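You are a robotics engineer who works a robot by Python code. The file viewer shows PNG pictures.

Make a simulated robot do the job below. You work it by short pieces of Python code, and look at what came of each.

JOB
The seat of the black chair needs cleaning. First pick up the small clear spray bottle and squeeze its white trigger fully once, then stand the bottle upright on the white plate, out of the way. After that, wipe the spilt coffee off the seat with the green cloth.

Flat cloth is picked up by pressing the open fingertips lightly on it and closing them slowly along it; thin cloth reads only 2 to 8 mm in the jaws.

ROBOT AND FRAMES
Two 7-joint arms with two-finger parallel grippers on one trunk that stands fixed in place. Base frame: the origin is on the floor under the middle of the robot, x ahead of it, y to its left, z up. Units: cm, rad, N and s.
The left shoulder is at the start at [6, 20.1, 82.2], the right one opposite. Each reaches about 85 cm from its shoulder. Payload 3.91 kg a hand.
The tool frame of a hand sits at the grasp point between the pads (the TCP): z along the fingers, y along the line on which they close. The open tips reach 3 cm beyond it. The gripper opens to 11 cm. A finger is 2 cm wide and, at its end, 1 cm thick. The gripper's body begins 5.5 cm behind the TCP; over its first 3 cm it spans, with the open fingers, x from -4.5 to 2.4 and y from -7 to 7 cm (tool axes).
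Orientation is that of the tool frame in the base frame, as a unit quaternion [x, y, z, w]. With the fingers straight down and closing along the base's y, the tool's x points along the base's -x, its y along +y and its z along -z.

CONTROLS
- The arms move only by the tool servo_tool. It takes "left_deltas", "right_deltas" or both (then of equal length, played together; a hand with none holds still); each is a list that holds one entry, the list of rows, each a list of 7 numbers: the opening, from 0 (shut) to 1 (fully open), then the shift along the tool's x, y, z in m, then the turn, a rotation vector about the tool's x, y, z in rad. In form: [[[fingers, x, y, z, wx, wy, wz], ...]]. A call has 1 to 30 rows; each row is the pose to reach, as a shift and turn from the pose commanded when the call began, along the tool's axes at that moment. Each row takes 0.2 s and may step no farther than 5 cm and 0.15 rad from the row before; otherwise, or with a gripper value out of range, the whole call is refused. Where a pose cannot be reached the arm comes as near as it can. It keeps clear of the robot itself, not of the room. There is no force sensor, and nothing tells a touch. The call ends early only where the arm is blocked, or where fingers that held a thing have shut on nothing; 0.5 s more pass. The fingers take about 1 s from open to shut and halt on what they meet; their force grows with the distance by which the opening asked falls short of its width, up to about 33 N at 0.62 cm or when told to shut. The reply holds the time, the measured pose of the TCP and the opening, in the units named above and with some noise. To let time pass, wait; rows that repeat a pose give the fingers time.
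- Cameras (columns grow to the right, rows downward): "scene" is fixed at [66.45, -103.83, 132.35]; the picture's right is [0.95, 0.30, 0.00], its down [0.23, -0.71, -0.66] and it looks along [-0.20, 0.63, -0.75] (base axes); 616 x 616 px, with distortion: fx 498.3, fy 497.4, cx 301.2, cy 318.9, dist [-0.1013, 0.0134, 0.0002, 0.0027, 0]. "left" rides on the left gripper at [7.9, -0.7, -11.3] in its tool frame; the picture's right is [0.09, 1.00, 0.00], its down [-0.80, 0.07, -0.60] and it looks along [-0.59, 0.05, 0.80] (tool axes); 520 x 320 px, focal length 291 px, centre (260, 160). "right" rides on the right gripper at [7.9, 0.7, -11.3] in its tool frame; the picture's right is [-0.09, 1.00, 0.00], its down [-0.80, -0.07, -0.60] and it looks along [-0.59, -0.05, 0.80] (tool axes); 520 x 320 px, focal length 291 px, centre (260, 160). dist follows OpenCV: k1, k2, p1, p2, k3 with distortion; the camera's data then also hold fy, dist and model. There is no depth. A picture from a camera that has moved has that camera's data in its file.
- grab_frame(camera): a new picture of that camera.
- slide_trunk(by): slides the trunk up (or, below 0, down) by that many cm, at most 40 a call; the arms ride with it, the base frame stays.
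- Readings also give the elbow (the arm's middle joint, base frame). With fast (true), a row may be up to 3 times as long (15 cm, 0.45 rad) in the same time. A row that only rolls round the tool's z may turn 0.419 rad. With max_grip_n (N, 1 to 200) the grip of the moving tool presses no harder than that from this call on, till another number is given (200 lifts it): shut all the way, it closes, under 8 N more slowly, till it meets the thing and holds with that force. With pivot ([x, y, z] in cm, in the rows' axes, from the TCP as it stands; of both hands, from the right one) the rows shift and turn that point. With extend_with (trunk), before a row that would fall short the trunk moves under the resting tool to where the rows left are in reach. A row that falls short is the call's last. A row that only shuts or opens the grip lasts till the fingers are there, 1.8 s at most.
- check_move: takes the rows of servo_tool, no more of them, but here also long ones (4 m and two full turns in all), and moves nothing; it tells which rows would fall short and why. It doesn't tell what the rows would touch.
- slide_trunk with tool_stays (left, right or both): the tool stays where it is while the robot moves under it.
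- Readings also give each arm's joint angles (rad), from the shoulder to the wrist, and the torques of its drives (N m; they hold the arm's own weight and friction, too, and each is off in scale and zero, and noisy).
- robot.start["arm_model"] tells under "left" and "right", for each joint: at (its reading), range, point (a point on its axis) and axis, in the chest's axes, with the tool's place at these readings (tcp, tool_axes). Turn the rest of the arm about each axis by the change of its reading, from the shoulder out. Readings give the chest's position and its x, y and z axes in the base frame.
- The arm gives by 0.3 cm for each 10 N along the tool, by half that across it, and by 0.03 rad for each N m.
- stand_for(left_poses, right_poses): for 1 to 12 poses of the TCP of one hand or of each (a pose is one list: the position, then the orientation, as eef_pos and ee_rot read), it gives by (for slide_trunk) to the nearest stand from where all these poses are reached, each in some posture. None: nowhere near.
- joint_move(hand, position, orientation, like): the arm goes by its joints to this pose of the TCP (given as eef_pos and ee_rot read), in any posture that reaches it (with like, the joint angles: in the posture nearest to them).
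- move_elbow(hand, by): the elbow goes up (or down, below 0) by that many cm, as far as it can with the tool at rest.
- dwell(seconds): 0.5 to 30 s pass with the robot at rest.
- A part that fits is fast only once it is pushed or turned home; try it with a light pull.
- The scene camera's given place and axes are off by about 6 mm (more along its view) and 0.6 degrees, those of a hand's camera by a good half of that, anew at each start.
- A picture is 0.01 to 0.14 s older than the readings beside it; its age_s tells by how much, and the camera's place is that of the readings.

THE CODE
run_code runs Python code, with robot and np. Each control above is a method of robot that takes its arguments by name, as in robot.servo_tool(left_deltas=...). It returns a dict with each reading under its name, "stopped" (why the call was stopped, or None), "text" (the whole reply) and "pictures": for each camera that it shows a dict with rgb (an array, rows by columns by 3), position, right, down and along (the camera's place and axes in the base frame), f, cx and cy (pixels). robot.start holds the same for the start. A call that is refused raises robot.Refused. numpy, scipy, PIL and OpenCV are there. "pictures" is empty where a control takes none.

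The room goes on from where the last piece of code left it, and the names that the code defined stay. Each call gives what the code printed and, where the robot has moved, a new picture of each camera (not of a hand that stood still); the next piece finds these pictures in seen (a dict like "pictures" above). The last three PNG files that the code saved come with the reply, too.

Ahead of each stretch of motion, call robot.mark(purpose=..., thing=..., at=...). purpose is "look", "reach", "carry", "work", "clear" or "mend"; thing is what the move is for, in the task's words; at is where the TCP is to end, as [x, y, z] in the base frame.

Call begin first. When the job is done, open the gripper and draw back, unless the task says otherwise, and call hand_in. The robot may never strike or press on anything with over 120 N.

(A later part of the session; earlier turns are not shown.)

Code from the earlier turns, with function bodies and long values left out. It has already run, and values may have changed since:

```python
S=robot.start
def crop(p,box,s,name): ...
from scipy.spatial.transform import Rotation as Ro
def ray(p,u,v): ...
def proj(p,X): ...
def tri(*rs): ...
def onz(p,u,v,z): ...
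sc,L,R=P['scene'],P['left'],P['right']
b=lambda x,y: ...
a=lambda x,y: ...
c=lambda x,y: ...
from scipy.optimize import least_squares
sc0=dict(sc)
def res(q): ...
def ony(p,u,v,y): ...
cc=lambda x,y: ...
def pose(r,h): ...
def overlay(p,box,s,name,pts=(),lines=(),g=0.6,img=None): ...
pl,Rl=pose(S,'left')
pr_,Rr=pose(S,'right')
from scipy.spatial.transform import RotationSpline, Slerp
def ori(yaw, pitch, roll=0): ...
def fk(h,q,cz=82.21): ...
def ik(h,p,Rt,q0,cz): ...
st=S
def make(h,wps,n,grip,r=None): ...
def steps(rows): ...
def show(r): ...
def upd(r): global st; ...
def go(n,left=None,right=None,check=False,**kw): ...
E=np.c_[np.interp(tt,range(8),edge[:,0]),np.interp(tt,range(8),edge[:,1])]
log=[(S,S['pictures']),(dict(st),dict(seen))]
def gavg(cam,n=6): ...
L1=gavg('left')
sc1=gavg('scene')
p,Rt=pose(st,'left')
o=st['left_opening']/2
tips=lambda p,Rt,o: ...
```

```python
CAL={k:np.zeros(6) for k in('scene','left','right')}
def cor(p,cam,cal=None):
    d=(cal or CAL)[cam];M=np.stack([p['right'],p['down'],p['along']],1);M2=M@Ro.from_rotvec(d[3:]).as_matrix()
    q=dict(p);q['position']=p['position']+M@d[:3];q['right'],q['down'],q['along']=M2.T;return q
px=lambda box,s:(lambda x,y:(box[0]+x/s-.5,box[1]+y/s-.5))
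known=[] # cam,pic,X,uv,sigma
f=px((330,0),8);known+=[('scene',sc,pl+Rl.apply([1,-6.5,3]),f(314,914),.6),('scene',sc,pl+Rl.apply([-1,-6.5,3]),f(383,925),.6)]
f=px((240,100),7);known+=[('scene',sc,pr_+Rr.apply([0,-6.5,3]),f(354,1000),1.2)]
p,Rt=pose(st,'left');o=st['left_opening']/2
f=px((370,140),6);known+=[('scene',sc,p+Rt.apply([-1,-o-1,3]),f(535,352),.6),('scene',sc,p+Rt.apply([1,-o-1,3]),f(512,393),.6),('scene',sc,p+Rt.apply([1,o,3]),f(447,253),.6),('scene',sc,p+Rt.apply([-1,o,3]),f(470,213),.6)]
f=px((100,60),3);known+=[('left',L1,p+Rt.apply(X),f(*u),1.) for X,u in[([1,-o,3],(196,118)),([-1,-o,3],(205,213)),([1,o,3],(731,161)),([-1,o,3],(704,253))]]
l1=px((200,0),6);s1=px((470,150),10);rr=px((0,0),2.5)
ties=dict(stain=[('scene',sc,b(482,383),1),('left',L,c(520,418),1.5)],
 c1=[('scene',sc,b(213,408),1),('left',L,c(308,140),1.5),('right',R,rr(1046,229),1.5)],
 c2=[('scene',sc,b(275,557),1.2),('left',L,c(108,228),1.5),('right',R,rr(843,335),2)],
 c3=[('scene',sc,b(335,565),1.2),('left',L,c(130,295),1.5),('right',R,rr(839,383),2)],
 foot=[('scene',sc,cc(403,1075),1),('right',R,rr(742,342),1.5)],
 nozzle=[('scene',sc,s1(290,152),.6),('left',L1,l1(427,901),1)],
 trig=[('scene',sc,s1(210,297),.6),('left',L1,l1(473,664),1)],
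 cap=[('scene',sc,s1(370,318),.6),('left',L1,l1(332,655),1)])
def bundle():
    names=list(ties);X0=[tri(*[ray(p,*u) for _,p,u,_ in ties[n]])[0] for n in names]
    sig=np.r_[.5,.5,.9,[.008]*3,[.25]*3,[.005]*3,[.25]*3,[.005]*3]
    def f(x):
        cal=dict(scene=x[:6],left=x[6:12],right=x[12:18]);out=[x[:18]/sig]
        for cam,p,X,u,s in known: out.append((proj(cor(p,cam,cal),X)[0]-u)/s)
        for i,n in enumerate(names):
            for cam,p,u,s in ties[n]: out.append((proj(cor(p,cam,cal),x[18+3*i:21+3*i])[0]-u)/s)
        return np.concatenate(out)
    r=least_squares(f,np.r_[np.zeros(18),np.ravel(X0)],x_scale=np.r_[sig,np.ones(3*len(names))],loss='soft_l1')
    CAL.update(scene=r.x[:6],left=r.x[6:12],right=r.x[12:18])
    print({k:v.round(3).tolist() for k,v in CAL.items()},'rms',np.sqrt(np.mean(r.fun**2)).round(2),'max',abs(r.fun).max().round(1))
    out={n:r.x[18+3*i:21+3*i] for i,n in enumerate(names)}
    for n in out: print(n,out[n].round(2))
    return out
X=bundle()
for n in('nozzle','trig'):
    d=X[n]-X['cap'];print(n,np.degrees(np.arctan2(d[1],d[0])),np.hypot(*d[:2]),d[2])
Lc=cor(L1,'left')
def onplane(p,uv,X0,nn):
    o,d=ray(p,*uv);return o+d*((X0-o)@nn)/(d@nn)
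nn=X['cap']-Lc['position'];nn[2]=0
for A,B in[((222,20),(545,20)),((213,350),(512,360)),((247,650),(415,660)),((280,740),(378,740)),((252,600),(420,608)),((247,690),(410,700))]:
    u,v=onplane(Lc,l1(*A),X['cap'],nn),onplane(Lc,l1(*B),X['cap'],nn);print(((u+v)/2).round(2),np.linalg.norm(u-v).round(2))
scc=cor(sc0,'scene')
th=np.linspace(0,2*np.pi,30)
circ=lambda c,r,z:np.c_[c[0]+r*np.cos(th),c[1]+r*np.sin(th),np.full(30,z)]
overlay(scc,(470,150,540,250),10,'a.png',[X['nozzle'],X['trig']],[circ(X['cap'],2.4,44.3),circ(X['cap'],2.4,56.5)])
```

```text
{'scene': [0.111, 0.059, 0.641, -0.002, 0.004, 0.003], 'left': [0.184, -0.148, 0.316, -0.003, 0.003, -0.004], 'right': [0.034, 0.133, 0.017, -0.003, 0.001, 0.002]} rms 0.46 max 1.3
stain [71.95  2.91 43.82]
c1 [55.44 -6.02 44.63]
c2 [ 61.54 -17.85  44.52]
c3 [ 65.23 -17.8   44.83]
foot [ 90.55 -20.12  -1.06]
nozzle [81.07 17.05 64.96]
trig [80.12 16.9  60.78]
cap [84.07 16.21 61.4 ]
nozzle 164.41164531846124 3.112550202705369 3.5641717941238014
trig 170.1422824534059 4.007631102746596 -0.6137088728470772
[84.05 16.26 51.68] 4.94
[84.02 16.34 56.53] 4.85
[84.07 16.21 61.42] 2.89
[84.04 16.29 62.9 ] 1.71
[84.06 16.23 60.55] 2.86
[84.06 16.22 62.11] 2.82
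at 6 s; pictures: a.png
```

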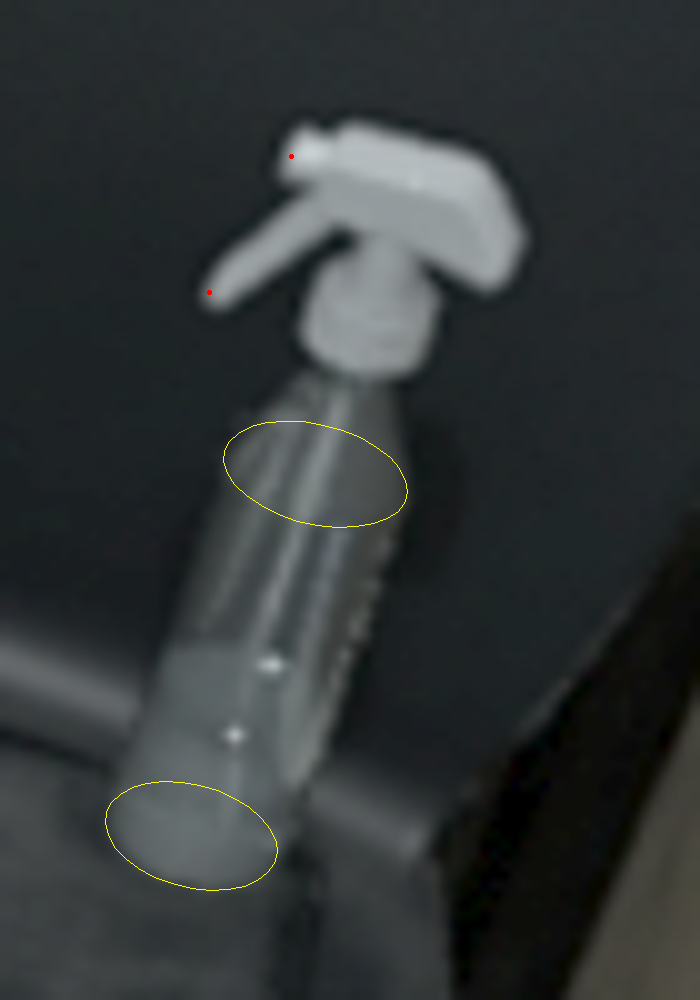

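```python
L0=cor(L,'left');L0b=cor(log[1][1]['left'],'left')
def curve(pts):
    e=np.array(pts);t=np.linspace(0,len(e)-1,300);return np.c_[np.interp(t,range(len(e)),e[:,0]),np.interp(t,range(len(e)),e[:,1])]
for pt in [(850,203),(915,210),(970,228),(1020,258)]:
    print('near',min((tri(ray(scc,*e),ray(L0,*c(*pt))) for e in E),key=lambda z:z[1][0]))
E2=curve([cc(*p) for p in[(535,588),(560,555),(590,510),(630,430),(660,340),(678,240),(675,180)]])
for pt in [(268,205),(254,157),(248,60)]:
    print('far',min((tri(ray(scc,*e),ray(Lc,*pt)) for e in E2),key=lambda z:z[1][0]))
print('groove',[onz(L0,*c(*u),44.1) for u in[(838,290),(815,400),(785,500),(765,560)]])
print('fillet',[onz(L0,*c(*u),45.5) for u in[(868,290),(850,400),(822,500),(790,590)]])
print('front',[onz(scc,*cc(*pt),44.2) for pt in [(85,690),(525,840)]])
overlay(L0,(180,40,400,220),4.5,'a.png',g=.5)
overlay(scc,(380,130,570,270),5,'b.png',g=.35)
overlay(Lc,(160,0,520,220),2.5,'c.png',g=.5)
```

```text
near (array([56.46, 21.55, 45.63]), [0.55, 0.55])
near (array([56.69, 25.16, 43.44]), [0.01, 0.01])
near (array([53.91, 25.81, 53.35]), [0.01, 0.01])
near (array([53.03, 26.59, 58.63]), [0.0, 0.0])
far (array([93.78, 23.9 , 78.77]), [0.02, 0.02])
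far (array([94.44, 21.03, 70.59]), [0.0, 0.0])
far (array([93.7 , 18.75, 56.87]), [0.0, 0.0])
groove [array([61.37, 21.55, 44.1 ]), array([68.67, 21.1 , 44.1 ]), array([76.57, 20.02, 44.1 ]), array([82.01, 19.13, 44.1 ])]
fillet [array([60.6 , 23.03, 45.5 ]), array([67.64, 23.03, 45.5 ]), array([75.27, 22.29, 45.5 ]), array([83.4 , 21.02, 45.5 ])]
front [array([ 46.96, -13.63,  44.2 ]), array([ 90.88, -20.56,  44.2 ])]
at 6 s; pictures: a.png, b.png, c.png
```

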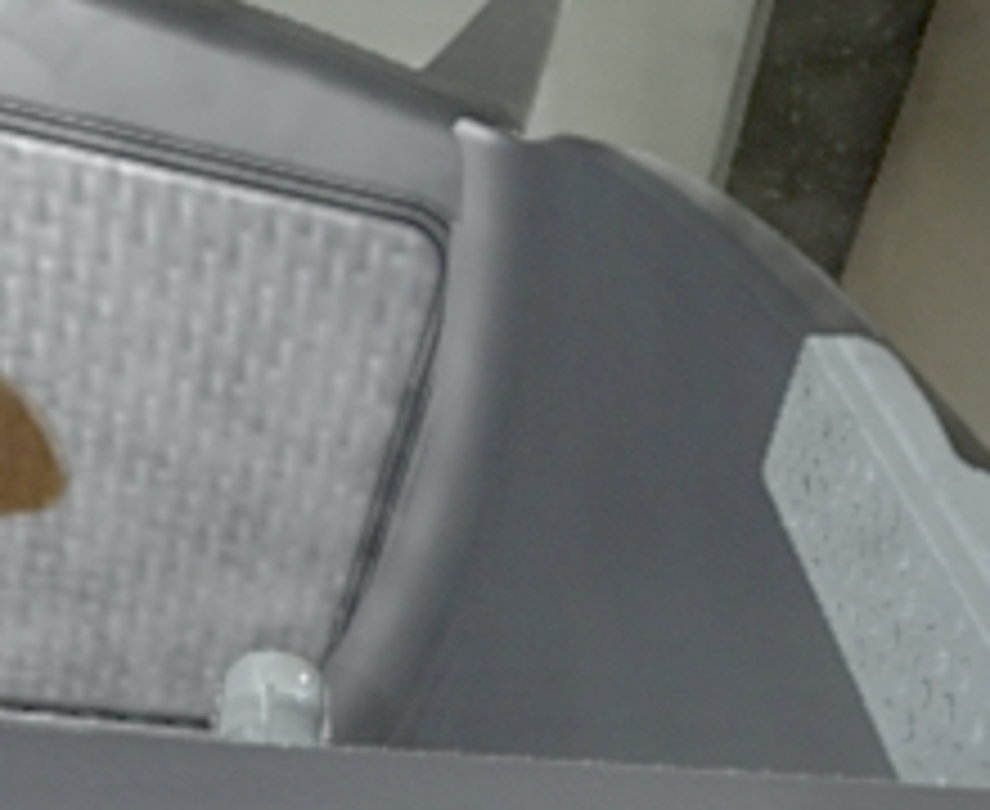

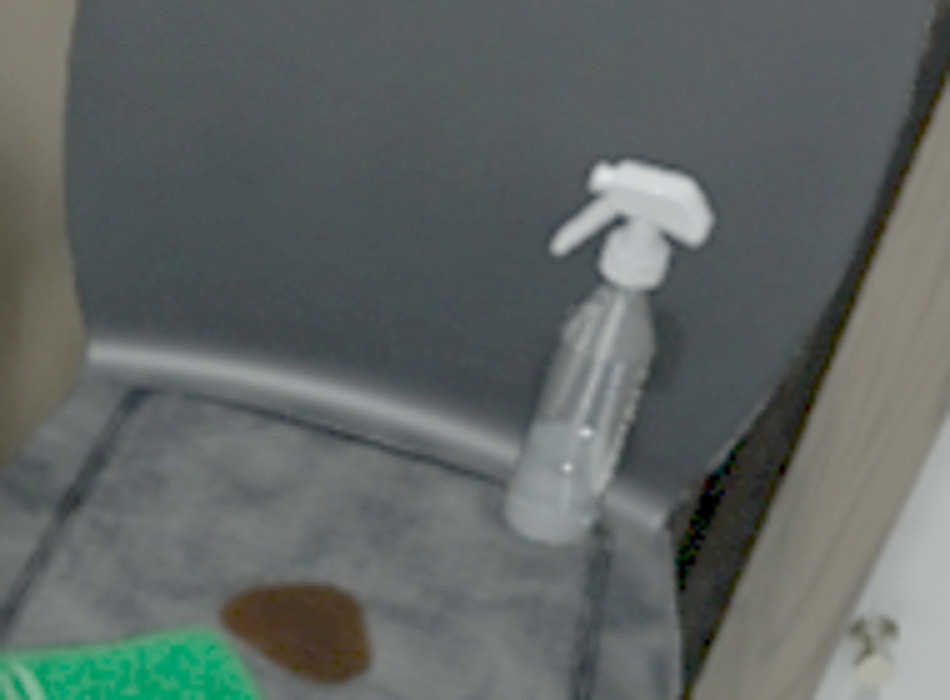

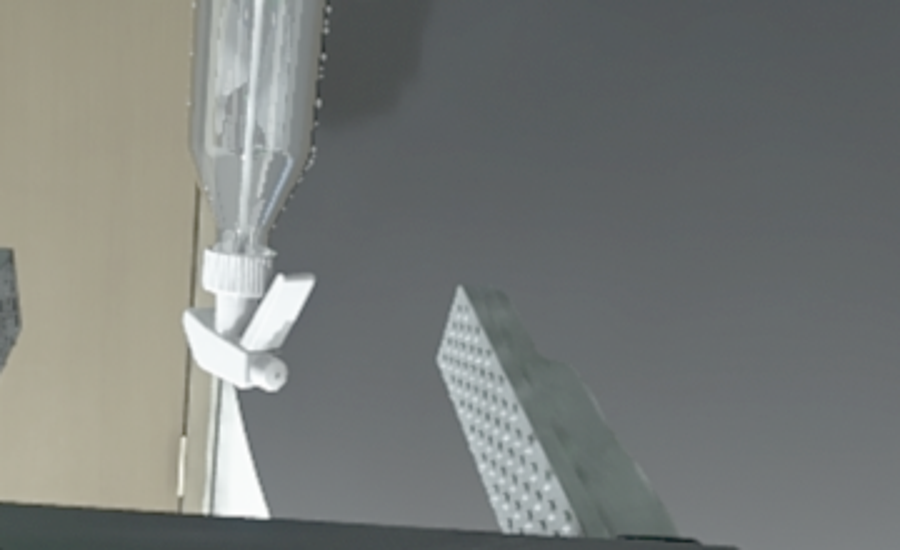

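```python
B0=np.array([84.06,16.24,44.3])
Rg=ori(21,15);dz=Rg.apply([0,0,1]);G=np.array([84.06,16.22,54.8])-0.8*dz
print(G)
r=go(11,left=([(G-7*dz+[0,0,.2],Rg),(G,Rg)],[.85,.6,.6,.6]))
```

```text
[83.33858444 15.94307451 55.00705524]
left steps (np.float64(2.27), np.float64(0.008))
stopped None t 9.4 chest [0.13, -0.07, 70.22]
left [83.54, 15.77, 55.08] [-0.147, 0.78, 0.109, 0.599] open 6.54 
  q [-0.394, 1.559, -0.859, 0.735, -1.518, 0.386, 2.257] 
  tq [-7.7, -21.29, -2.84, -4.65, -0.23, 0.54, 0.01] elbow [37.07, 8.15, 74.96]
right [43.21, -29.06, 62.76] [0.0, 1.0, 0.001, -0.001] open 11.0 
  q [-0.042, 0.33, -0.178, 1.812, -0.349, 0.988, 0.065] 
  tq [-3.87, -8.77, 2.27, -5.39, 0.0, 0.0, 0.04] elbow [17.09, -30.65, 100.49]
at 9 s; pictures: scene, left
```

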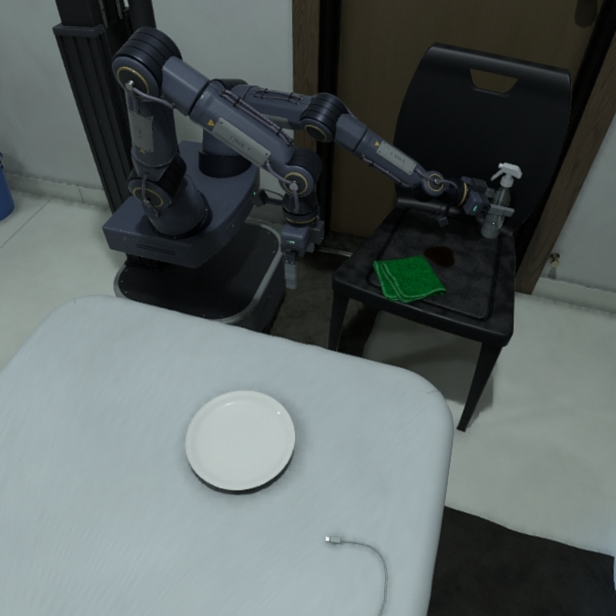

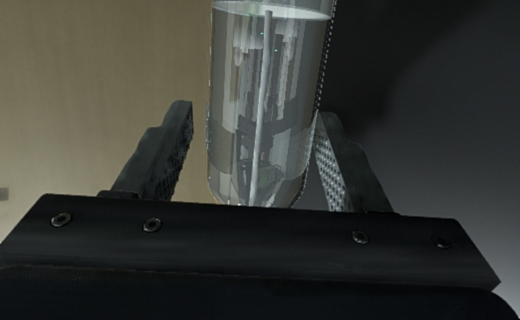

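```python
L2=gavg('left',3);log.append((dict(st),dict(left=L2,scene=gavg('scene',3))))
r=upd(robot.servo_tool(left_deltas=[[[.55,0,.0025,0,0,0,0],[0,0,.0025,0,0,0,0]]],max_grip_n=20))
pg,Rg=pose(st,'left')
Rb0=Ro.from_euler('z',168,degrees=True)
inL=(Rg.inv().apply(B0-pg),Rg.inv()*Rb0);print(inL[0])
def hand_for(inH,pb,Rb):
    Rh=Rb*inH[1].inv();return pb-Rh.apply(inH[0]),Rh
def bottle_of(inH,h):
    p,Rh=pose(st,h);return p+Rh.apply(inH[0]),Rh*inH[1]
```

```text
stopped None t 10.5 chest [0.13, -0.07, 70.22]
left [83.4, 16.05, 54.87] [-0.145, 0.779, 0.109, 0.6] open 5.03 
  q [-0.4, 1.562, -0.876, 0.75, -1.538, 0.382, 2.29] 
  tq [-7.6, -21.89, -3.62, -4.69, -0.37, 0.58, 0.04] elbow [37.22, 7.8, 74.87]
right [43.21, -29.06, 62.76] [0.0, 1.0, 0.001, -0.001] open 11.0 
  q [-0.042, 0.33, -0.178, 1.812, -0.349, 0.99, 0.065] 
  tq [-4.0, -9.34, 1.75, -5.51, -0.04, 0.01, -0.02] elbow [17.09, -30.65, 100.49]
[10.04254354 -0.01382299  3.36804515]
at 11 s; pictures: scene, left
```

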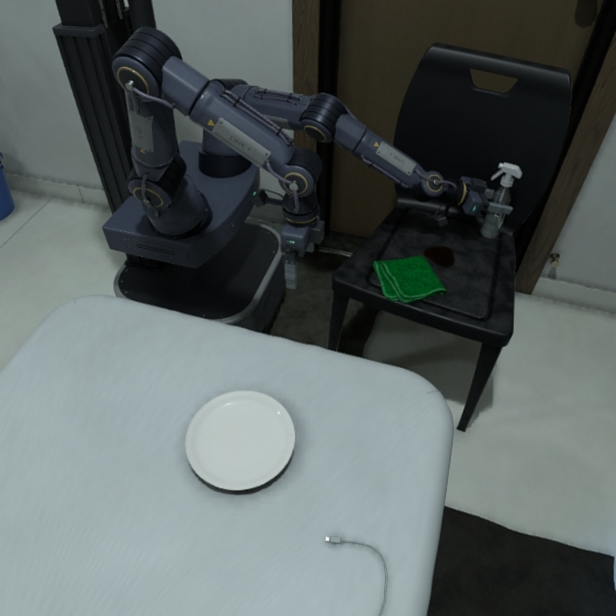

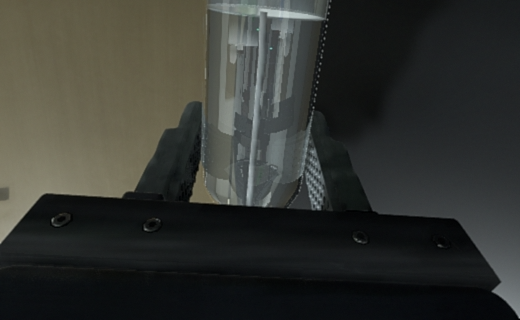

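```python
L3=gavg('left',3)
HB=np.array([56,-10,55.]);HR=Ro.from_euler('z',75,degrees=True)
pH,RH=hand_for(inL,HB,HR);print(pH,RH.apply([0,0,1]))
RR_=ori(78,30);gR=HB+[0,0,5.0]-0.8*RR_.apply([0,0,1]);preR=gR-10*RR_.apply([0,0,1])+[0,0,-1]
print(gR,preR)
lw=[(pg+[-.8,-.6,4],Rg),(pg+[-8,-8,9],ori(0,15)),(pH,RH)]
rw=[(preR,RR_)]
go(24,left=(lw,0),right=(rw,[1,.75]),check=True)
```

```text
[55.84480212 -9.33096068 65.57      ] [ 0.29615642 -0.92017927 -0.25604978]
[ 55.85595456 -10.67768054  60.4       ] [ 54.0553865  -19.14868725  64.4       ]
left steps (np.float64(2.61), np.float64(0.104))
right steps (np.float64(0.88), np.float64(0.099))
every row is in reach
at 11 s; pictures: scene
```

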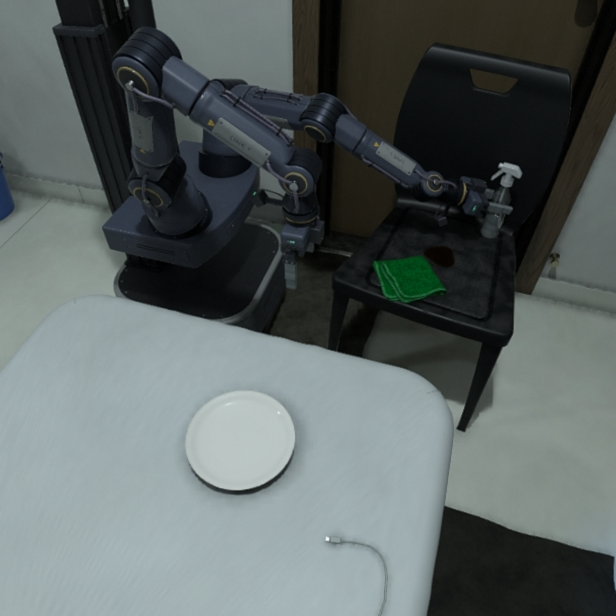

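```python
robot.mark(purpose='carry',thing='small clear spray bottle',at=pH.round(1).tolist())
r=go(22,left=(lw,0),right=(rw,[1,.75]))
```

```text
left steps (np.float64(2.83), np.float64(0.114))
right steps (np.float64(0.96), np.float64(0.108))
stopped None t 15.8 chest [0.21, -0.05, 70.21]
left [55.75, -9.26, 65.73] [0.466, 0.642, -0.36, 0.492] open 5.02 
  q [0.328, 1.079, 0.864, 1.627, -2.435, -0.241, 1.152] 
  tq [-5.83, -16.49, 7.95, -1.72, 0.23, -0.63, 0.02] elbow [33.99, 34.68, 81.73]
right [53.92, -19.1, 64.27] [-0.547, 0.672, 0.314, 0.389] open 8.22 
  q [0.648, 0.698, 0.525, 1.515, 0.452, 1.011, -1.888] 
  tq [-4.94, -13.81, 4.79, -3.57, 0.74, 0.24, 0.0] elbow [23.17, -41.29, 90.05]
at 16 s; pictures: scene, right, left
```

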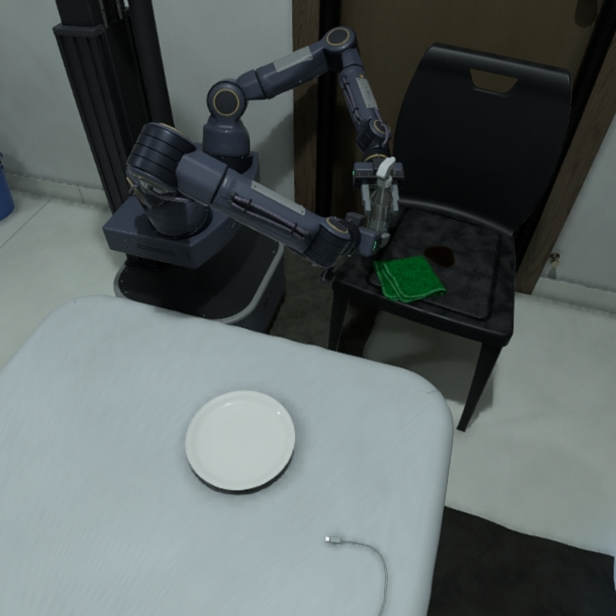

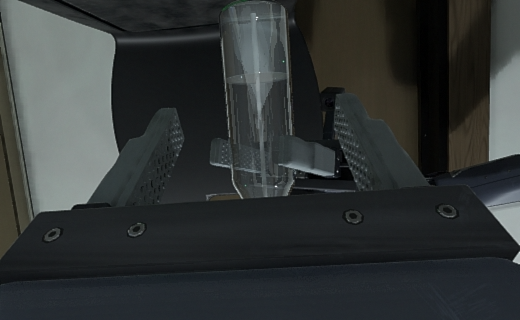

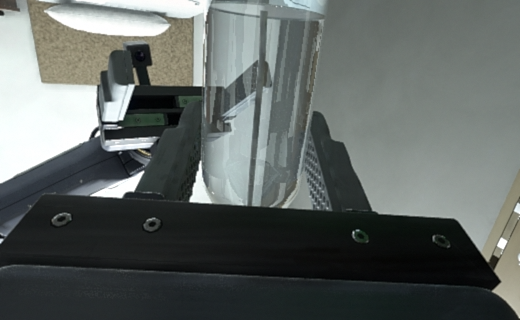

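```python
R4=gavg('right');L4=gavg('left');s4=gavg('scene');log.append((dict(st),dict(left=L4,right=R4,scene=s4)))
def blines(pb,Rb):
    ls=[circ((0,0),r,z) for r,z in[(2.5,0),(2.5,12.2),(1.45,16.3),(1.45,17.8)]]
    ls+=[np.array([[0,0,0],[0,0,20.7],[3.1,0,20.7]]),np.array([[1.9,0,19.8],[4,0,16.5]])]
    return [pb+Rb.apply(l) for l in ls]
pb,Rb=bottle_of(inL,'left');print(pb,Rb.as_euler('ZYX',degrees=True))
def alltips(): return tips(*pose(st,'left'),st['left_opening']/2)+tips(*pose(st,'right'),st['right_opening']/2)
overlay(cor(R4,'right'),(140,0,380,215),4,'a.png',[],blines(pb,Rb)+alltips())
overlay(cor(s4,'scene'),(330,140,430,265),8,'b.png',[],blines(pb,Rb)+alltips())
crop(np.hstack([L3['rgb'][:220,170:350],L4['rgb'][:220,170:350]]),(0,0,360,220),3,'c.png')
```

```text
[55.90536976 -9.91342424 55.15902573] [ 7.49845344e+01 -8.24630507e-02  2.01426142e-02]
at 16 s; pictures: a.png, b.png, c.png
```

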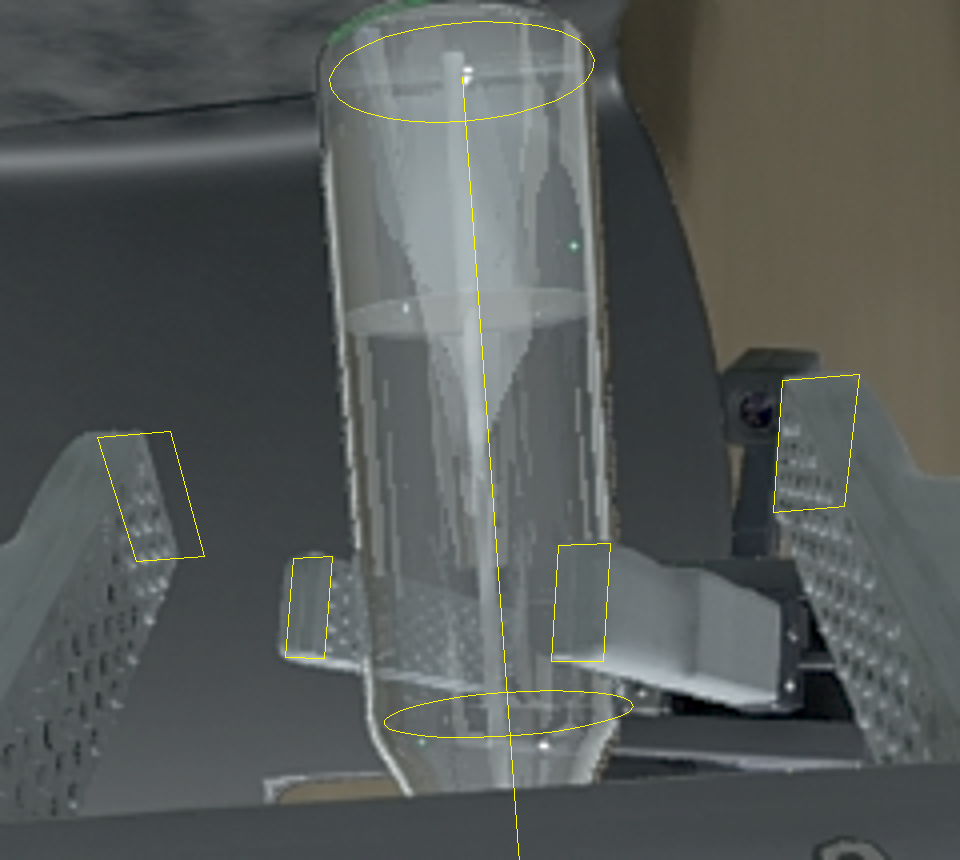

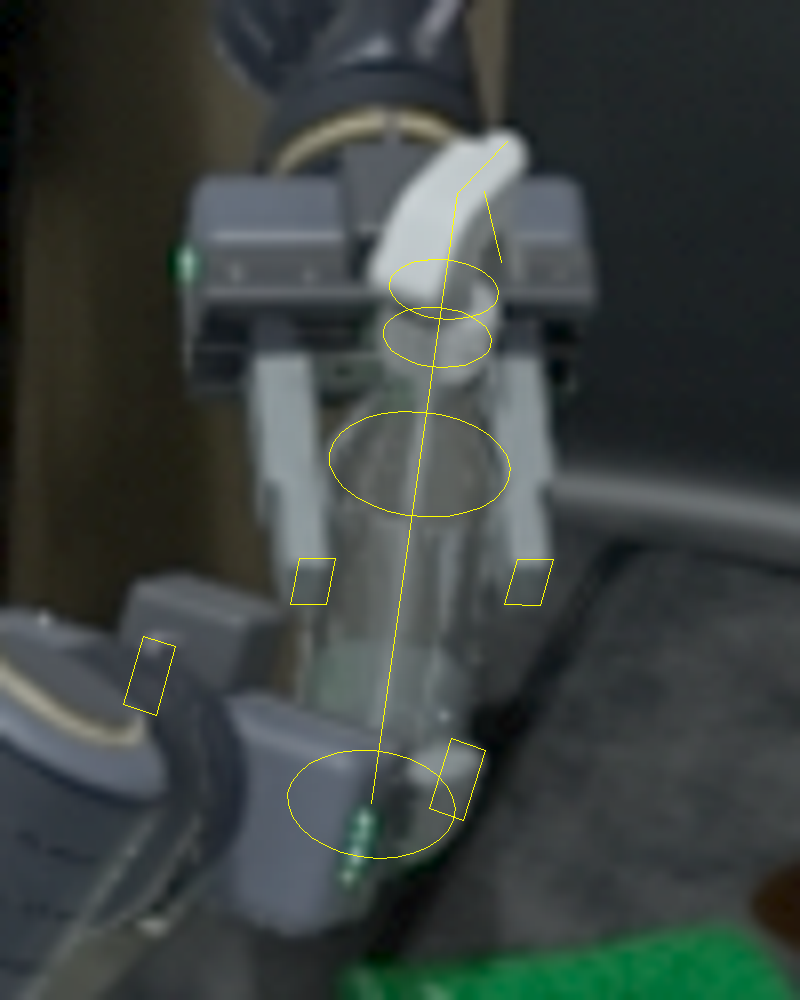

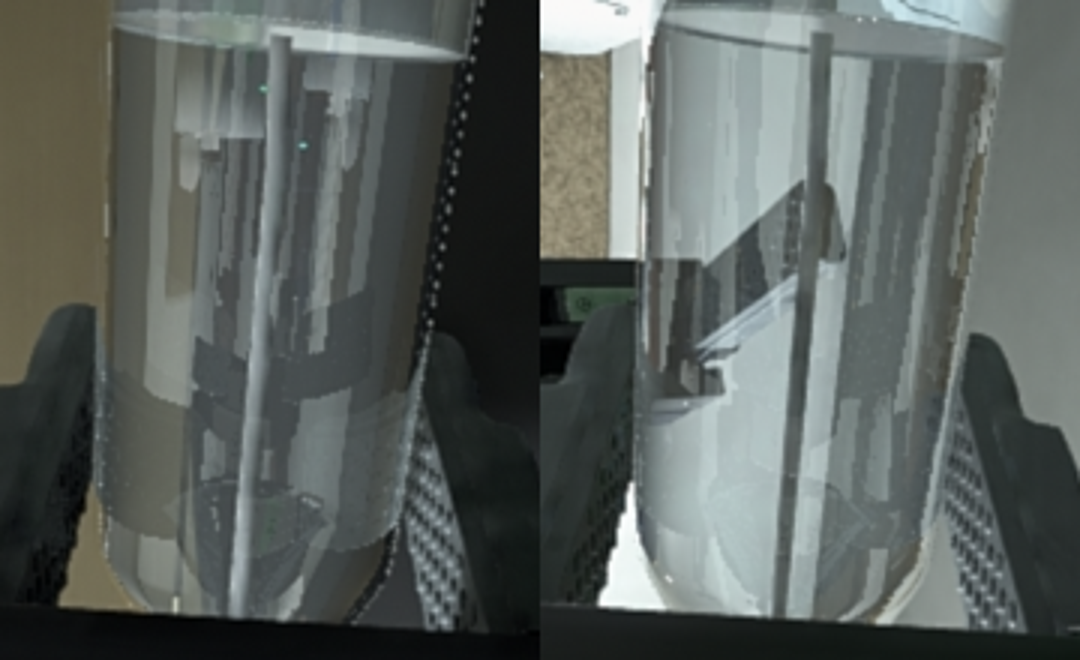

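```python
p,Rt=pose(st,'right');o=st['right_opening']/2+.13
f=px((140,0),4)
known+=[('right',R4,p+Rt.apply(X),f(*u),1.2) for X,u in[([1,-o,3],(147,432)),([-1,-o,3],(178,560)),([1,o,3],(783,375)),([-1,o,3],(778,512))]]
p,Rt=pose(st,'left');o=st['left_opening']/2+.1
known+=[('right',R4,p+Rt.apply(X),f(*u),1.5) for X,u in[([0,o+.5,3],(303,606)),([0,-o-.5,3],(580,601))]]
f=px((330,140),8)
known+=[('scene',sc,p+Rt.apply(X),f(*u),.6) for X,u in[([-1,o+.5,3],(533,562)),([-1,-o-.5,3],(308,560))]]
X=bundle()
inL=(Rg.inv().apply(np.array([84.2,16.28,43.95])-pg),inL[1])
pb,Rb=bottle_of(inL,'left')
gR=pb+[0,0,5.3]-0.8*RR_.apply([0,0,1]);print(pb,gR)
robot.mark(purpose='reach',thing='small clear spray bottle',at=gR.round(1).tolist())
r=go(8,right=([(gR,RR_)],[.75,.7]))
```

```text
{'scene': [0.313, -0.034, 0.658, -0.003, 0.003, 0.003], 'left': [0.173, -0.157, 0.317, -0.003, 0.004, -0.004], 'right': [0.184, 0.117, 0.185, -0.003, -0.0, 0.003]} rms 0.49 max 1.3
stain [71.98  2.95 43.83]
c1 [55.49 -5.99 44.65]
c2 [ 61.58 -17.8   44.54]
c3 [ 65.27 -17.76  44.85]
foot [ 90.6  -20.07  -1.04]
nozzle [81.07 17.06 64.97]
trig [80.13 16.91 60.79]
cap [84.07 16.22 61.41]
[ 55.93796131 -10.05481604  54.808817  ] [ 55.79391587 -10.73249657  60.508817  ]
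right steps (np.float64(1.64), np.float64(0.001))
stopped None t 18.6 chest [0.22, -0.04, 70.21]
left [55.75, -9.25, 65.74] [0.466, 0.642, -0.36, 0.492] open 5.02 
  q [0.33, 1.079, 0.864, 1.627, -2.435, -0.241, 1.152] 
  tq [-5.91, -16.52, 7.71, -1.67, 0.36, -0.72, -0.02] elbow [33.99, 34.68, 81.73]
right [55.99, -10.56, 60.64] [-0.543, 0.674, 0.315, 0.389] open 7.59 
  q [0.503, 0.829, 0.534, 1.545, 0.456, 0.785, -1.859] 
  tq [-6.25, -14.54, 5.08, -3.82, 0.64, 0.41, 0.01] elbow [27.72, -39.13, 87.59]
at 19 s; pictures: scene, right
```

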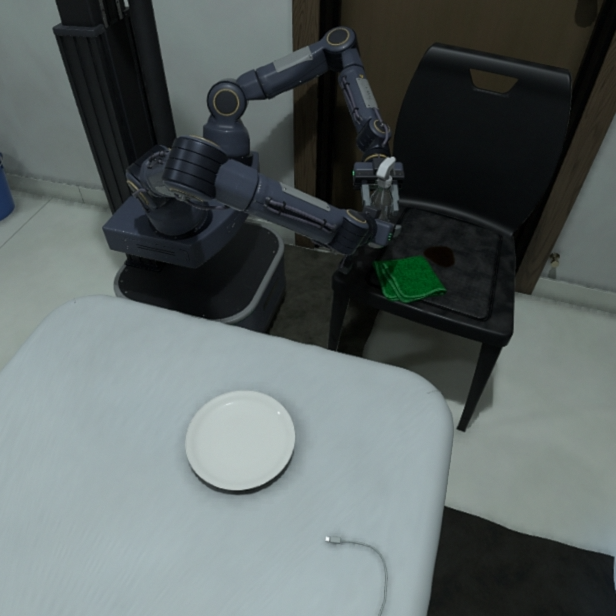

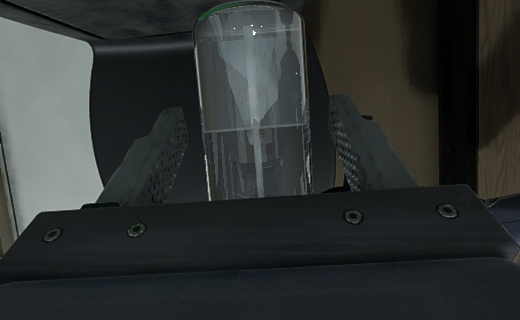

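```python
r=upd(robot.servo_tool(right_deltas=[[[0,0,-.001,0,0,0,0]]],max_grip_n=30))
R5=gavg('right')
p,Rt=pose(st,'right');pb,Rb=bottle_of(inL,'left')
inR=(Rt.inv().apply(pb-p),Rt.inv()*Rb);print(inR[0])
overlay(cor(R5,'right'),(140,0,380,215),4,'a.png',[],blines(pb,Rb)+alltips())
```

```text
stopped None t 19.9 chest [0.22, -0.04, 70.21]
left [55.78, -9.23, 65.76] [0.466, 0.642, -0.36, 0.492] open 5.02 
  q [0.33, 1.079, 0.866, 1.627, -2.435, -0.241, 1.152] 
  tq [-6.19, -16.03, 7.47, -0.74, 0.28, -0.89, 0.03] elbow [33.99, 34.68, 81.73]
right [56.01, -10.57, 60.62] [-0.543, 0.674, 0.315, 0.389] open 5.01 
  q [0.501, 0.831, 0.532, 1.541, 0.452, 0.787, -1.855] 
  tq [-6.15, -14.82, 5.92, -4.05, 0.84, 0.12, -0.01] elbow [28.13, -39.37, 87.39]
[4.74980332 0.14391748 3.33762278]
at 20 s; pictures: scene, right, a.png
```

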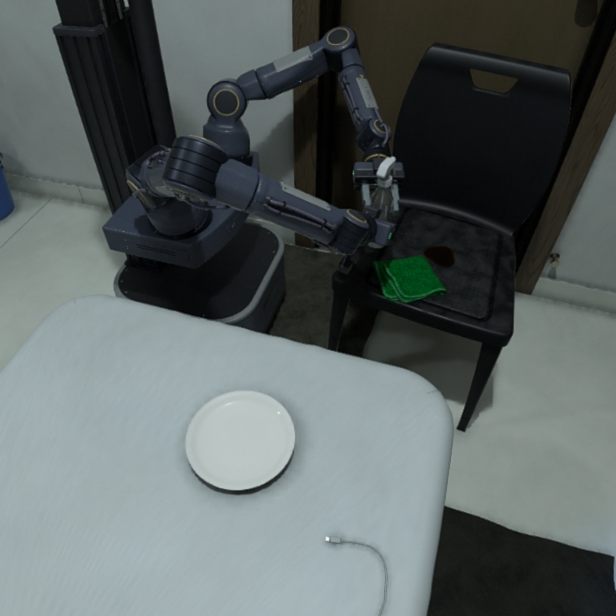

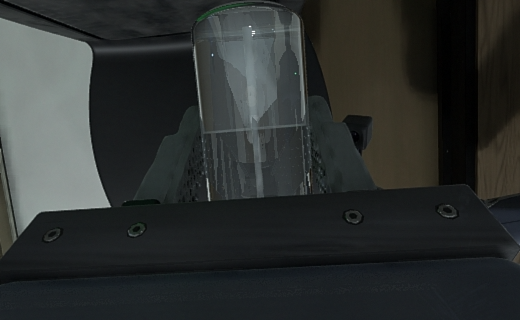

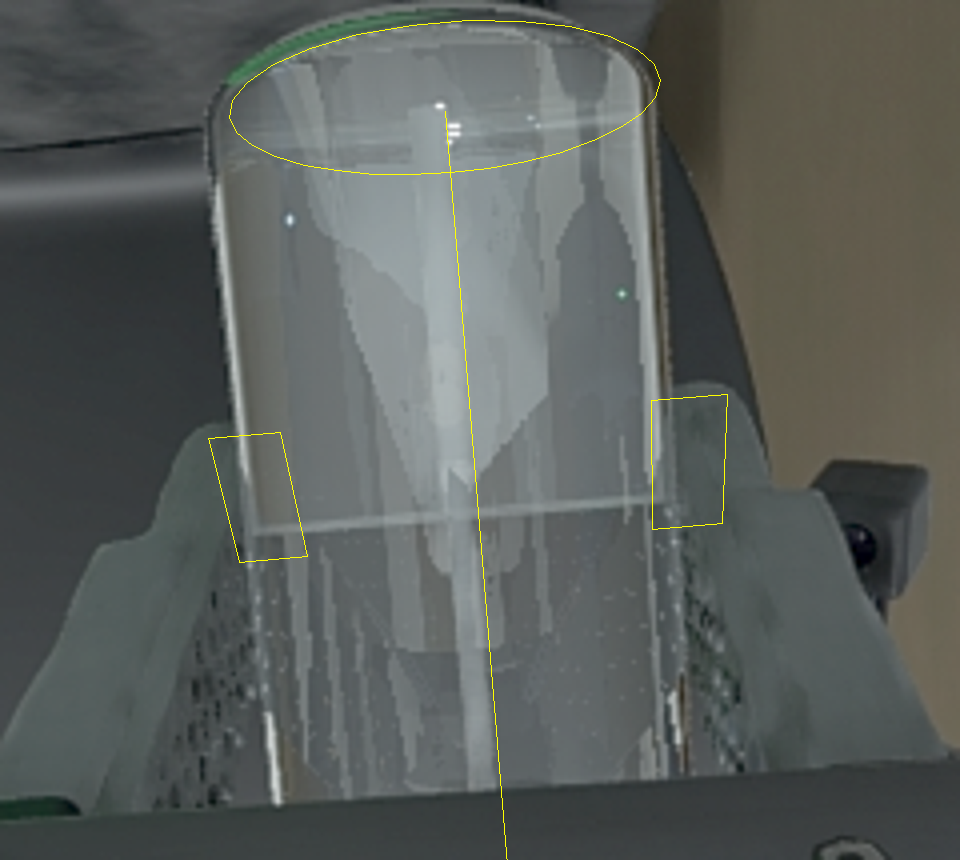

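```python
inR=(np.array([4.85,0.0,3.4]),inR[1])
def rows_from(h,pp,RR,g):
    p0,R0=pose(st,h)
    return np.c_[np.broadcast_to(g,len(pp)),R0.inv().apply(np.array(pp)-p0)/100,(R0.inv()*RR).as_rotvec()]
ss=lambda t,a=0,b=1:(lambda u:.5-.5*np.cos(np.pi*u))(np.clip((t-a)/(b-a),0,1))
pb,Rb=bottle_of(inR,'right')
AB=np.array([45,-22,50.]);AR=Ro.from_euler('ZY',[43,35],degrees=True)
n=20;t=np.arange(1,n+1)/n
u=ss(t,.2,1);pbs=pb+np.outer(u,AB-pb);Rbs=Slerp([0,1],Ro.concatenate([Rb,AR]))(u)
p0,R0=pose(st,'left');rel=Rb.inv().apply(p0-pb);zrel=(Rb.inv()*R0).apply([0,0,1])
y0=np.degrees(np.arctan2(zrel[1],zrel[0]));print(rel,y0)
yaw=y0+(-90-y0)*ss(t,.3,1);pit=15*(1-ss(t,.3,1));d=.8+9.2*ss(t,.15,.55);hh=rel[2]+(17.4-rel[2])*ss(t,.3,.95)
relp=np.c_[-d*np.cos(np.radians(yaw)),-d*np.sin(np.radians(yaw)),hh];relp+=np.outer(1-ss(t,.15,.5),rel-relp[0])
relR=Ro.concatenate([ori(a_,b_) for a_,b_ in zip(yaw,pit)])
lp=pbs+Rbs.apply(relp);lR=Rbs*relR
rR=Rbs*inR[1].inv();rp=pbs-rR.apply(inR[0])
lrows=rows_from('left',lp,lR,.78);rrows=rows_from('right',rp,rR,0)
print(steps(lrows),steps(rrows),lp[-1],rp[-1]);print(lp.round(1))
# clearance of trigger/nozzle to left fingers and body
for i in range(n):
    q=relR[i].inv().apply(np.array([[4,0,16.85],[3.3,0,21],[-2.8,0,19]])-relp[i])
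    bx=[((-1,4.3,-5.5),(1,6,3)),((-1,-6,-5.5),(1,-4.3,3)),((-4.5,-7,-11),(2.4,7,-6))]
    print(round(min(np.linalg.norm(np.maximum(0,np.maximum(np.array(lo)-q,q-hi)),axis=1).min() for lo,hi in bx),1),end=' ')
print(robot.check_move(left_deltas=[lrows.tolist()],right_deltas=[rrows.tolist()])['text'])
```

```text
[ 0.72376344  0.53463505 11.0382327 ] -147.15941373605222
(np.float64(1.62), np.float64(0.094)) (np.float64(1.37), np.float64(0.08)) [45.47909455 -7.8799625  64.25324557] [ 47.18944462 -20.00819684  55.13045343]
[[55.8 -9.2 65.8]
 [55.8 -9.2 65.8]
 [55.8 -9.2 65.8]
 [55.7 -8.9 65.8]
 [55.3 -8.  65.7]
 [54.7 -6.8 65.5]
 [54.  -5.4 65.3]
 [53.  -4.1 65. ]
 [52.  -3.2 64.7]
 [50.9 -2.8 64.4]
 [49.8 -3.1 64.2]
 [48.9 -3.8 64.2]
 [48.1 -4.5 64.2]
 [47.3 -5.2 64.2]
 [46.7 -5.9 64.3]
 [46.3 -6.5 64.4]
 [45.9 -7.  64.4]
 [45.7 -7.5 64.4]
 [45.5 -7.8 64.3]
 [45.5 -7.9 64.3]]
2.2 2.2 2.2 2.5 3.5 5.0 5.5 5.6 5.6 5.7 5.5 5.3 5.3 5.5 5.8 6.2 6.6 6.8 7.0 7.0 every row is in reach
at 20 s; pictures: scene
```

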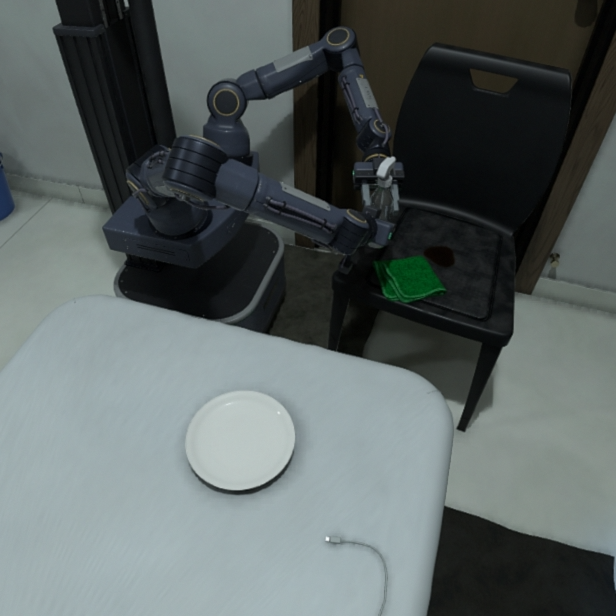

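```python
scc=cor(sc0,'scene')
print([onz(scc,*u,0) for u in[(300,246),(328,247),(330,234),(362,240),(535,294),(610,314),(50,198)]])
q=st['left_joint angles']
for i in range(0,n,2):
    q,e=ik('left',lp[i],lR[i],q,70.2);print(q.round(2),fk('left',q,70.2)[2][[3,5]].round(0).tolist())
```

```text
[array([19.75, 44.22,  0.  ]), array([30.72, 47.03,  0.  ]), array([29.31, 55.26,  0.  ]), array([42.84, 55.51,  0.  ]), array([112.  ,  45.19,   0.  ]), array([139.6 ,  43.34,   0.  ]), array([-102.93,   43.4 ,    0.  ])]
[ 0.32  1.08  0.85  1.62 -2.44 -0.25  1.16] [[34.0, 34.0, 82.0], [50.0, 10.0, 71.0]]
[ 0.32  1.08  0.85  1.62 -2.44 -0.25  1.16] [[34.0, 34.0, 82.0], [50.0, 10.0, 71.0]]
[ 0.36  1.07  0.86  1.64 -2.44 -0.27  1.15] [[34.0, 36.0, 82.0], [49.0, 11.0, 71.0]]
[ 0.46  1.07  0.89  1.69 -2.44 -0.34  1.12] [[33.0, 38.0, 81.0], [49.0, 14.0, 70.0]]
[ 0.61  1.13  0.99  1.79 -2.41 -0.31  1.05] [[31.0, 42.0, 78.0], [46.0, 16.0, 68.0]]
[ 0.76  1.34  1.16  1.92 -2.41 -0.12  0.98] [[30.0, 44.0, 70.0], [43.0, 16.0, 65.0]]
[ 0.84  1.66  1.34  2.04 -2.54  0.19  1.  ] [[29.0, 43.0, 59.0], [39.0, 14.0, 64.0]]
[ 0.85  1.92  1.43  2.14 -2.73  0.47  1.08] [[27.0, 38.0, 51.0], [35.0, 11.0, 64.0]]
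[ 0.8   2.06  1.47  2.19 -2.86  0.68  1.18] [[27.0, 35.0, 48.0], [33.0, 9.0, 64.0]]
[ 0.76  2.06  1.5   2.2  -2.86  0.77  1.24] [[28.0, 34.0, 48.0], [33.0, 8.0, 65.0]]
at 20 s; pictures: none, as the robot has not moved
```

```python
def elbow_ymax(p,Rt,cz=70.2):
    w=p-20.5*Rt.apply([0,0,1]);s=np.array([6,20.2,cz]);D=np.linalg.norm(w-s);e=(w-s)/D;a_=(33.8**2-31.2**2+D*D)/(2*D);r_=np.sqrt(max(0,33.8**2-a_*a_))
    return w.round(1),round(s[1]+a_*e[1]+r_*np.sqrt(1-e[1]**2),1),round(D,1)
AB=np.array([52.5,-26.5,50.]);AR=Ro.from_euler('ZY',[56.5,35],degrees=True)
n=18;t=np.arange(1,n+1)/n
u=ss(t,.17,.95);pbs=pb+np.outer(u,AB-pb);Rbs=Slerp([0,1],Ro.concatenate([Rb,AR]))(ss(t,.25,1))
yaw=y0+(-90-y0)*ss(t,.33,1);pit=15*(1-ss(t,.33,1));d=.8+8.2*ss(t,.17,.65);hh=rel[2]+(17.4-rel[2])*ss(t,.35,1)
relp=np.c_[-d*np.cos(np.radians(yaw)),-d*np.sin(np.radians(yaw)),hh];relp+=np.outer(1-ss(t,.17,.5),rel-relp[0]);relp[:,0]+=1.2*ss(t,.33,1)
relR=Ro.concatenate([ori(a_,b_) for a_,b_ in zip(yaw,pit)])
lp=pbs+Rbs.apply(relp);lR=Rbs*relR
rR=Rbs*inR[1].inv();rp=pbs-rR.apply(inR[0])
lrows=rows_from('left',lp,lR,.78);rrows=rows_from('right',rp,rR,0)
print(steps(lrows),steps(rrows),lp[-1],rp[-1])
for i in range(n):
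    q=relR[i].inv().apply(np.array([[4,0,16.85],[3.3,0,21],[-2.8,0,19]])-relp[i])
    q2=relR[i].inv().apply(np.array([[0,0,z] for z in range(5,14)])-relp[i])
    dist=lambda q:round(min(np.linalg.norm(np.maximum(0,np.maximum(np.array(lo)-q,q-hi)),axis=1).min() for lo,hi in bx),1)
    print(dist(q),round(dist(q2)-2.5,1),lp[i].round(1),elbow_ymax(lp[i],lR[i]))
print(robot.check_move(left_deltas=[lrows.tolist()],right_deltas=[rrows.tolist()])['text'])
```

```text
(np.float64(1.11), np.float64(0.129)) (np.float64(1.6), np.float64(0.08)) [ 51.04603003 -12.39049971  63.56495385] [ 54.16397288 -24.05211483  55.13045343]
2.2 1.7 [55.8 -9.2 65.8] (array([49.7,  9.6, 71.1]), np.float64(37.2), np.float64(45.0))
2.2 1.7 [55.8 -9.2 65.8] (array([49.7,  9.6, 71.1]), np.float64(37.2), np.float64(45.0))
2.2 1.7 [55.8 -9.2 65.8] (array([49.7,  9.6, 71.1]), np.float64(37.2), np.float64(45.0))
2.4 1.7 [55.7 -9.2 65.7] (array([49.6,  9.7, 71. ]), np.float64(37.3), np.float64(44.9))
3.1 1.8 [55.3 -9.1 65.5] (array([49.3,  9.8, 70.8]), np.float64(37.5), np.float64(44.5))
4.2 1.8 [54.9 -8.8 65.2] (array([49.1, 10.2, 70.3]), np.float64(38.0), np.float64(44.2))
5.3 2.0 [54.4 -8.4 64.8] (array([48.5, 10.8, 69.3]), np.float64(38.6), np.float64(43.6))
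5.3 2.6 [53.7 -8.  64.3] (array([47.4, 11.1, 67.9]), np.float64(39.2), np.float64(42.4))
5.2 3.4 [52.9 -7.9 63.9] (array([45.7, 11.1, 66.3]), np.float64(39.8), np.float64(40.9))
5.0 4.2 [52.  -8.2 63.5] (array([43.5, 10.4, 64.8]), np.float64(39.9), np.float64(39.1))
5.0 4.7 [51.3 -8.8 63.2] (array([41.2,  9. , 63.4]), np.float64(39.2), np.float64(37.5))
5.0 4.9 [50.8 -9.8 63.1] (array([39.1,  7. , 62.6]), np.float64(37.8), np.float64(36.4))
5.1 4.9 [ 50.6 -10.8  63.1] (array([37.3,  4.8, 62.2]), np.float64(35.9), np.float64(35.8))
5.4 4.8 [ 50.6 -11.6  63.1] (array([35.8,  2.7, 62.3]), np.float64(33.9), np.float64(35.5))
5.7 4.9 [ 50.6 -12.1  63.2] (array([34.9,  0.9, 62.6]), np.float64(32.1), np.float64(35.5))
6.0 5.0 [ 50.8 -12.4  63.4] (array([34.3, -0.3, 63. ]), np.float64(30.8), np.float64(35.7))
6.1 5.0 [ 51.  -12.5  63.5] (array([34. , -0.9, 63.4]), np.float64(30.1), np.float64(35.7))
6.0 5.1 [ 51.  -12.4  63.6] (array([34. , -1.1, 63.6]), np.float64(29.9), np.float64(35.7))
every row is in reach
at 20 s; pictures: scene
```

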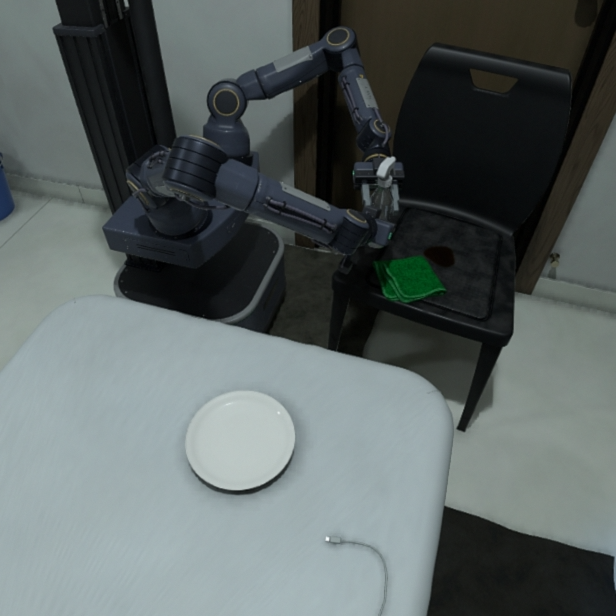

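```python
robot.mark(purpose='reach',thing='white trigger',at=(AB+AR.apply([1.2,1,17.4])).round(1).tolist())
lrows[:3,1:]=0;rrows[:3,1:]=0
r=upd(robot.servo_tool(left_deltas=[lrows[2:].tolist()],right_deltas=[rrows[2:].tolist()]))
L6=gavg('left');R6=gavg('right',3);s6=gavg('scene');log.append((dict(st),dict(left=L6,right=R6,scene=s6)))
def blines(pb,Rb):
    ls=[circ((0,0),r,z) for r,z in[(2.5,0),(2.5,12.6),(1.45,16.65),(1.45,18.15)]]
    ls+=[np.array([[0,0,0],[0,0,21.0],[3.1,0,21.0]]),np.array([[1.9,0,20.1],[4,0,16.85]])]
    return [pb+Rb.apply(l) for l in ls]
pb,Rb=bottle_of(inR,'right')
overlay(cor(L6,'left'),(130,0,390,215),4,'a.png',[],blines(pb,Rb)+alltips(),g=1)
u0=proj(scc,pb+Rb.apply([0,0,13]))[0].astype(int);box6=(u0[0]-60,u0[1]-60,u0[0]+50,u0[1]+50);print(box6)
overlay(cor(s6,'scene'),box6,8,'b.png',[],blines(pb,Rb)+alltips())
```

```text
stopped None t 24.6 chest [0.08, -0.08, 70.2]
left [51.02, -12.38, 63.57] [-0.011, 0.706, -0.4, 0.584] open 8.64 
  q [0.14, 1.333, 0.845, 1.988, -0.162, -1.194, -0.51] 
  tq [-4.75, -14.81, 6.73, 0.31, -0.91, -0.56, 0.05] elbow [38.44, 26.99, 75.96]
right [54.01, -24.2, 55.0] [-0.476, 0.852, 0.119, 0.182] open 5.01 
  q [0.257, 0.653, 0.051, 1.593, 0.084, 0.71, -1.332] 
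  tq [-5.69, -14.06, 3.18, -5.12, 0.37, -0.13, 0.0] elbow [25.85, -34.29, 93.76]
(np.int64(311), np.int64(191), np.int64(421), np.int64(301))
at 25 s; pictures: scene, right, left, a.png, b.png
```

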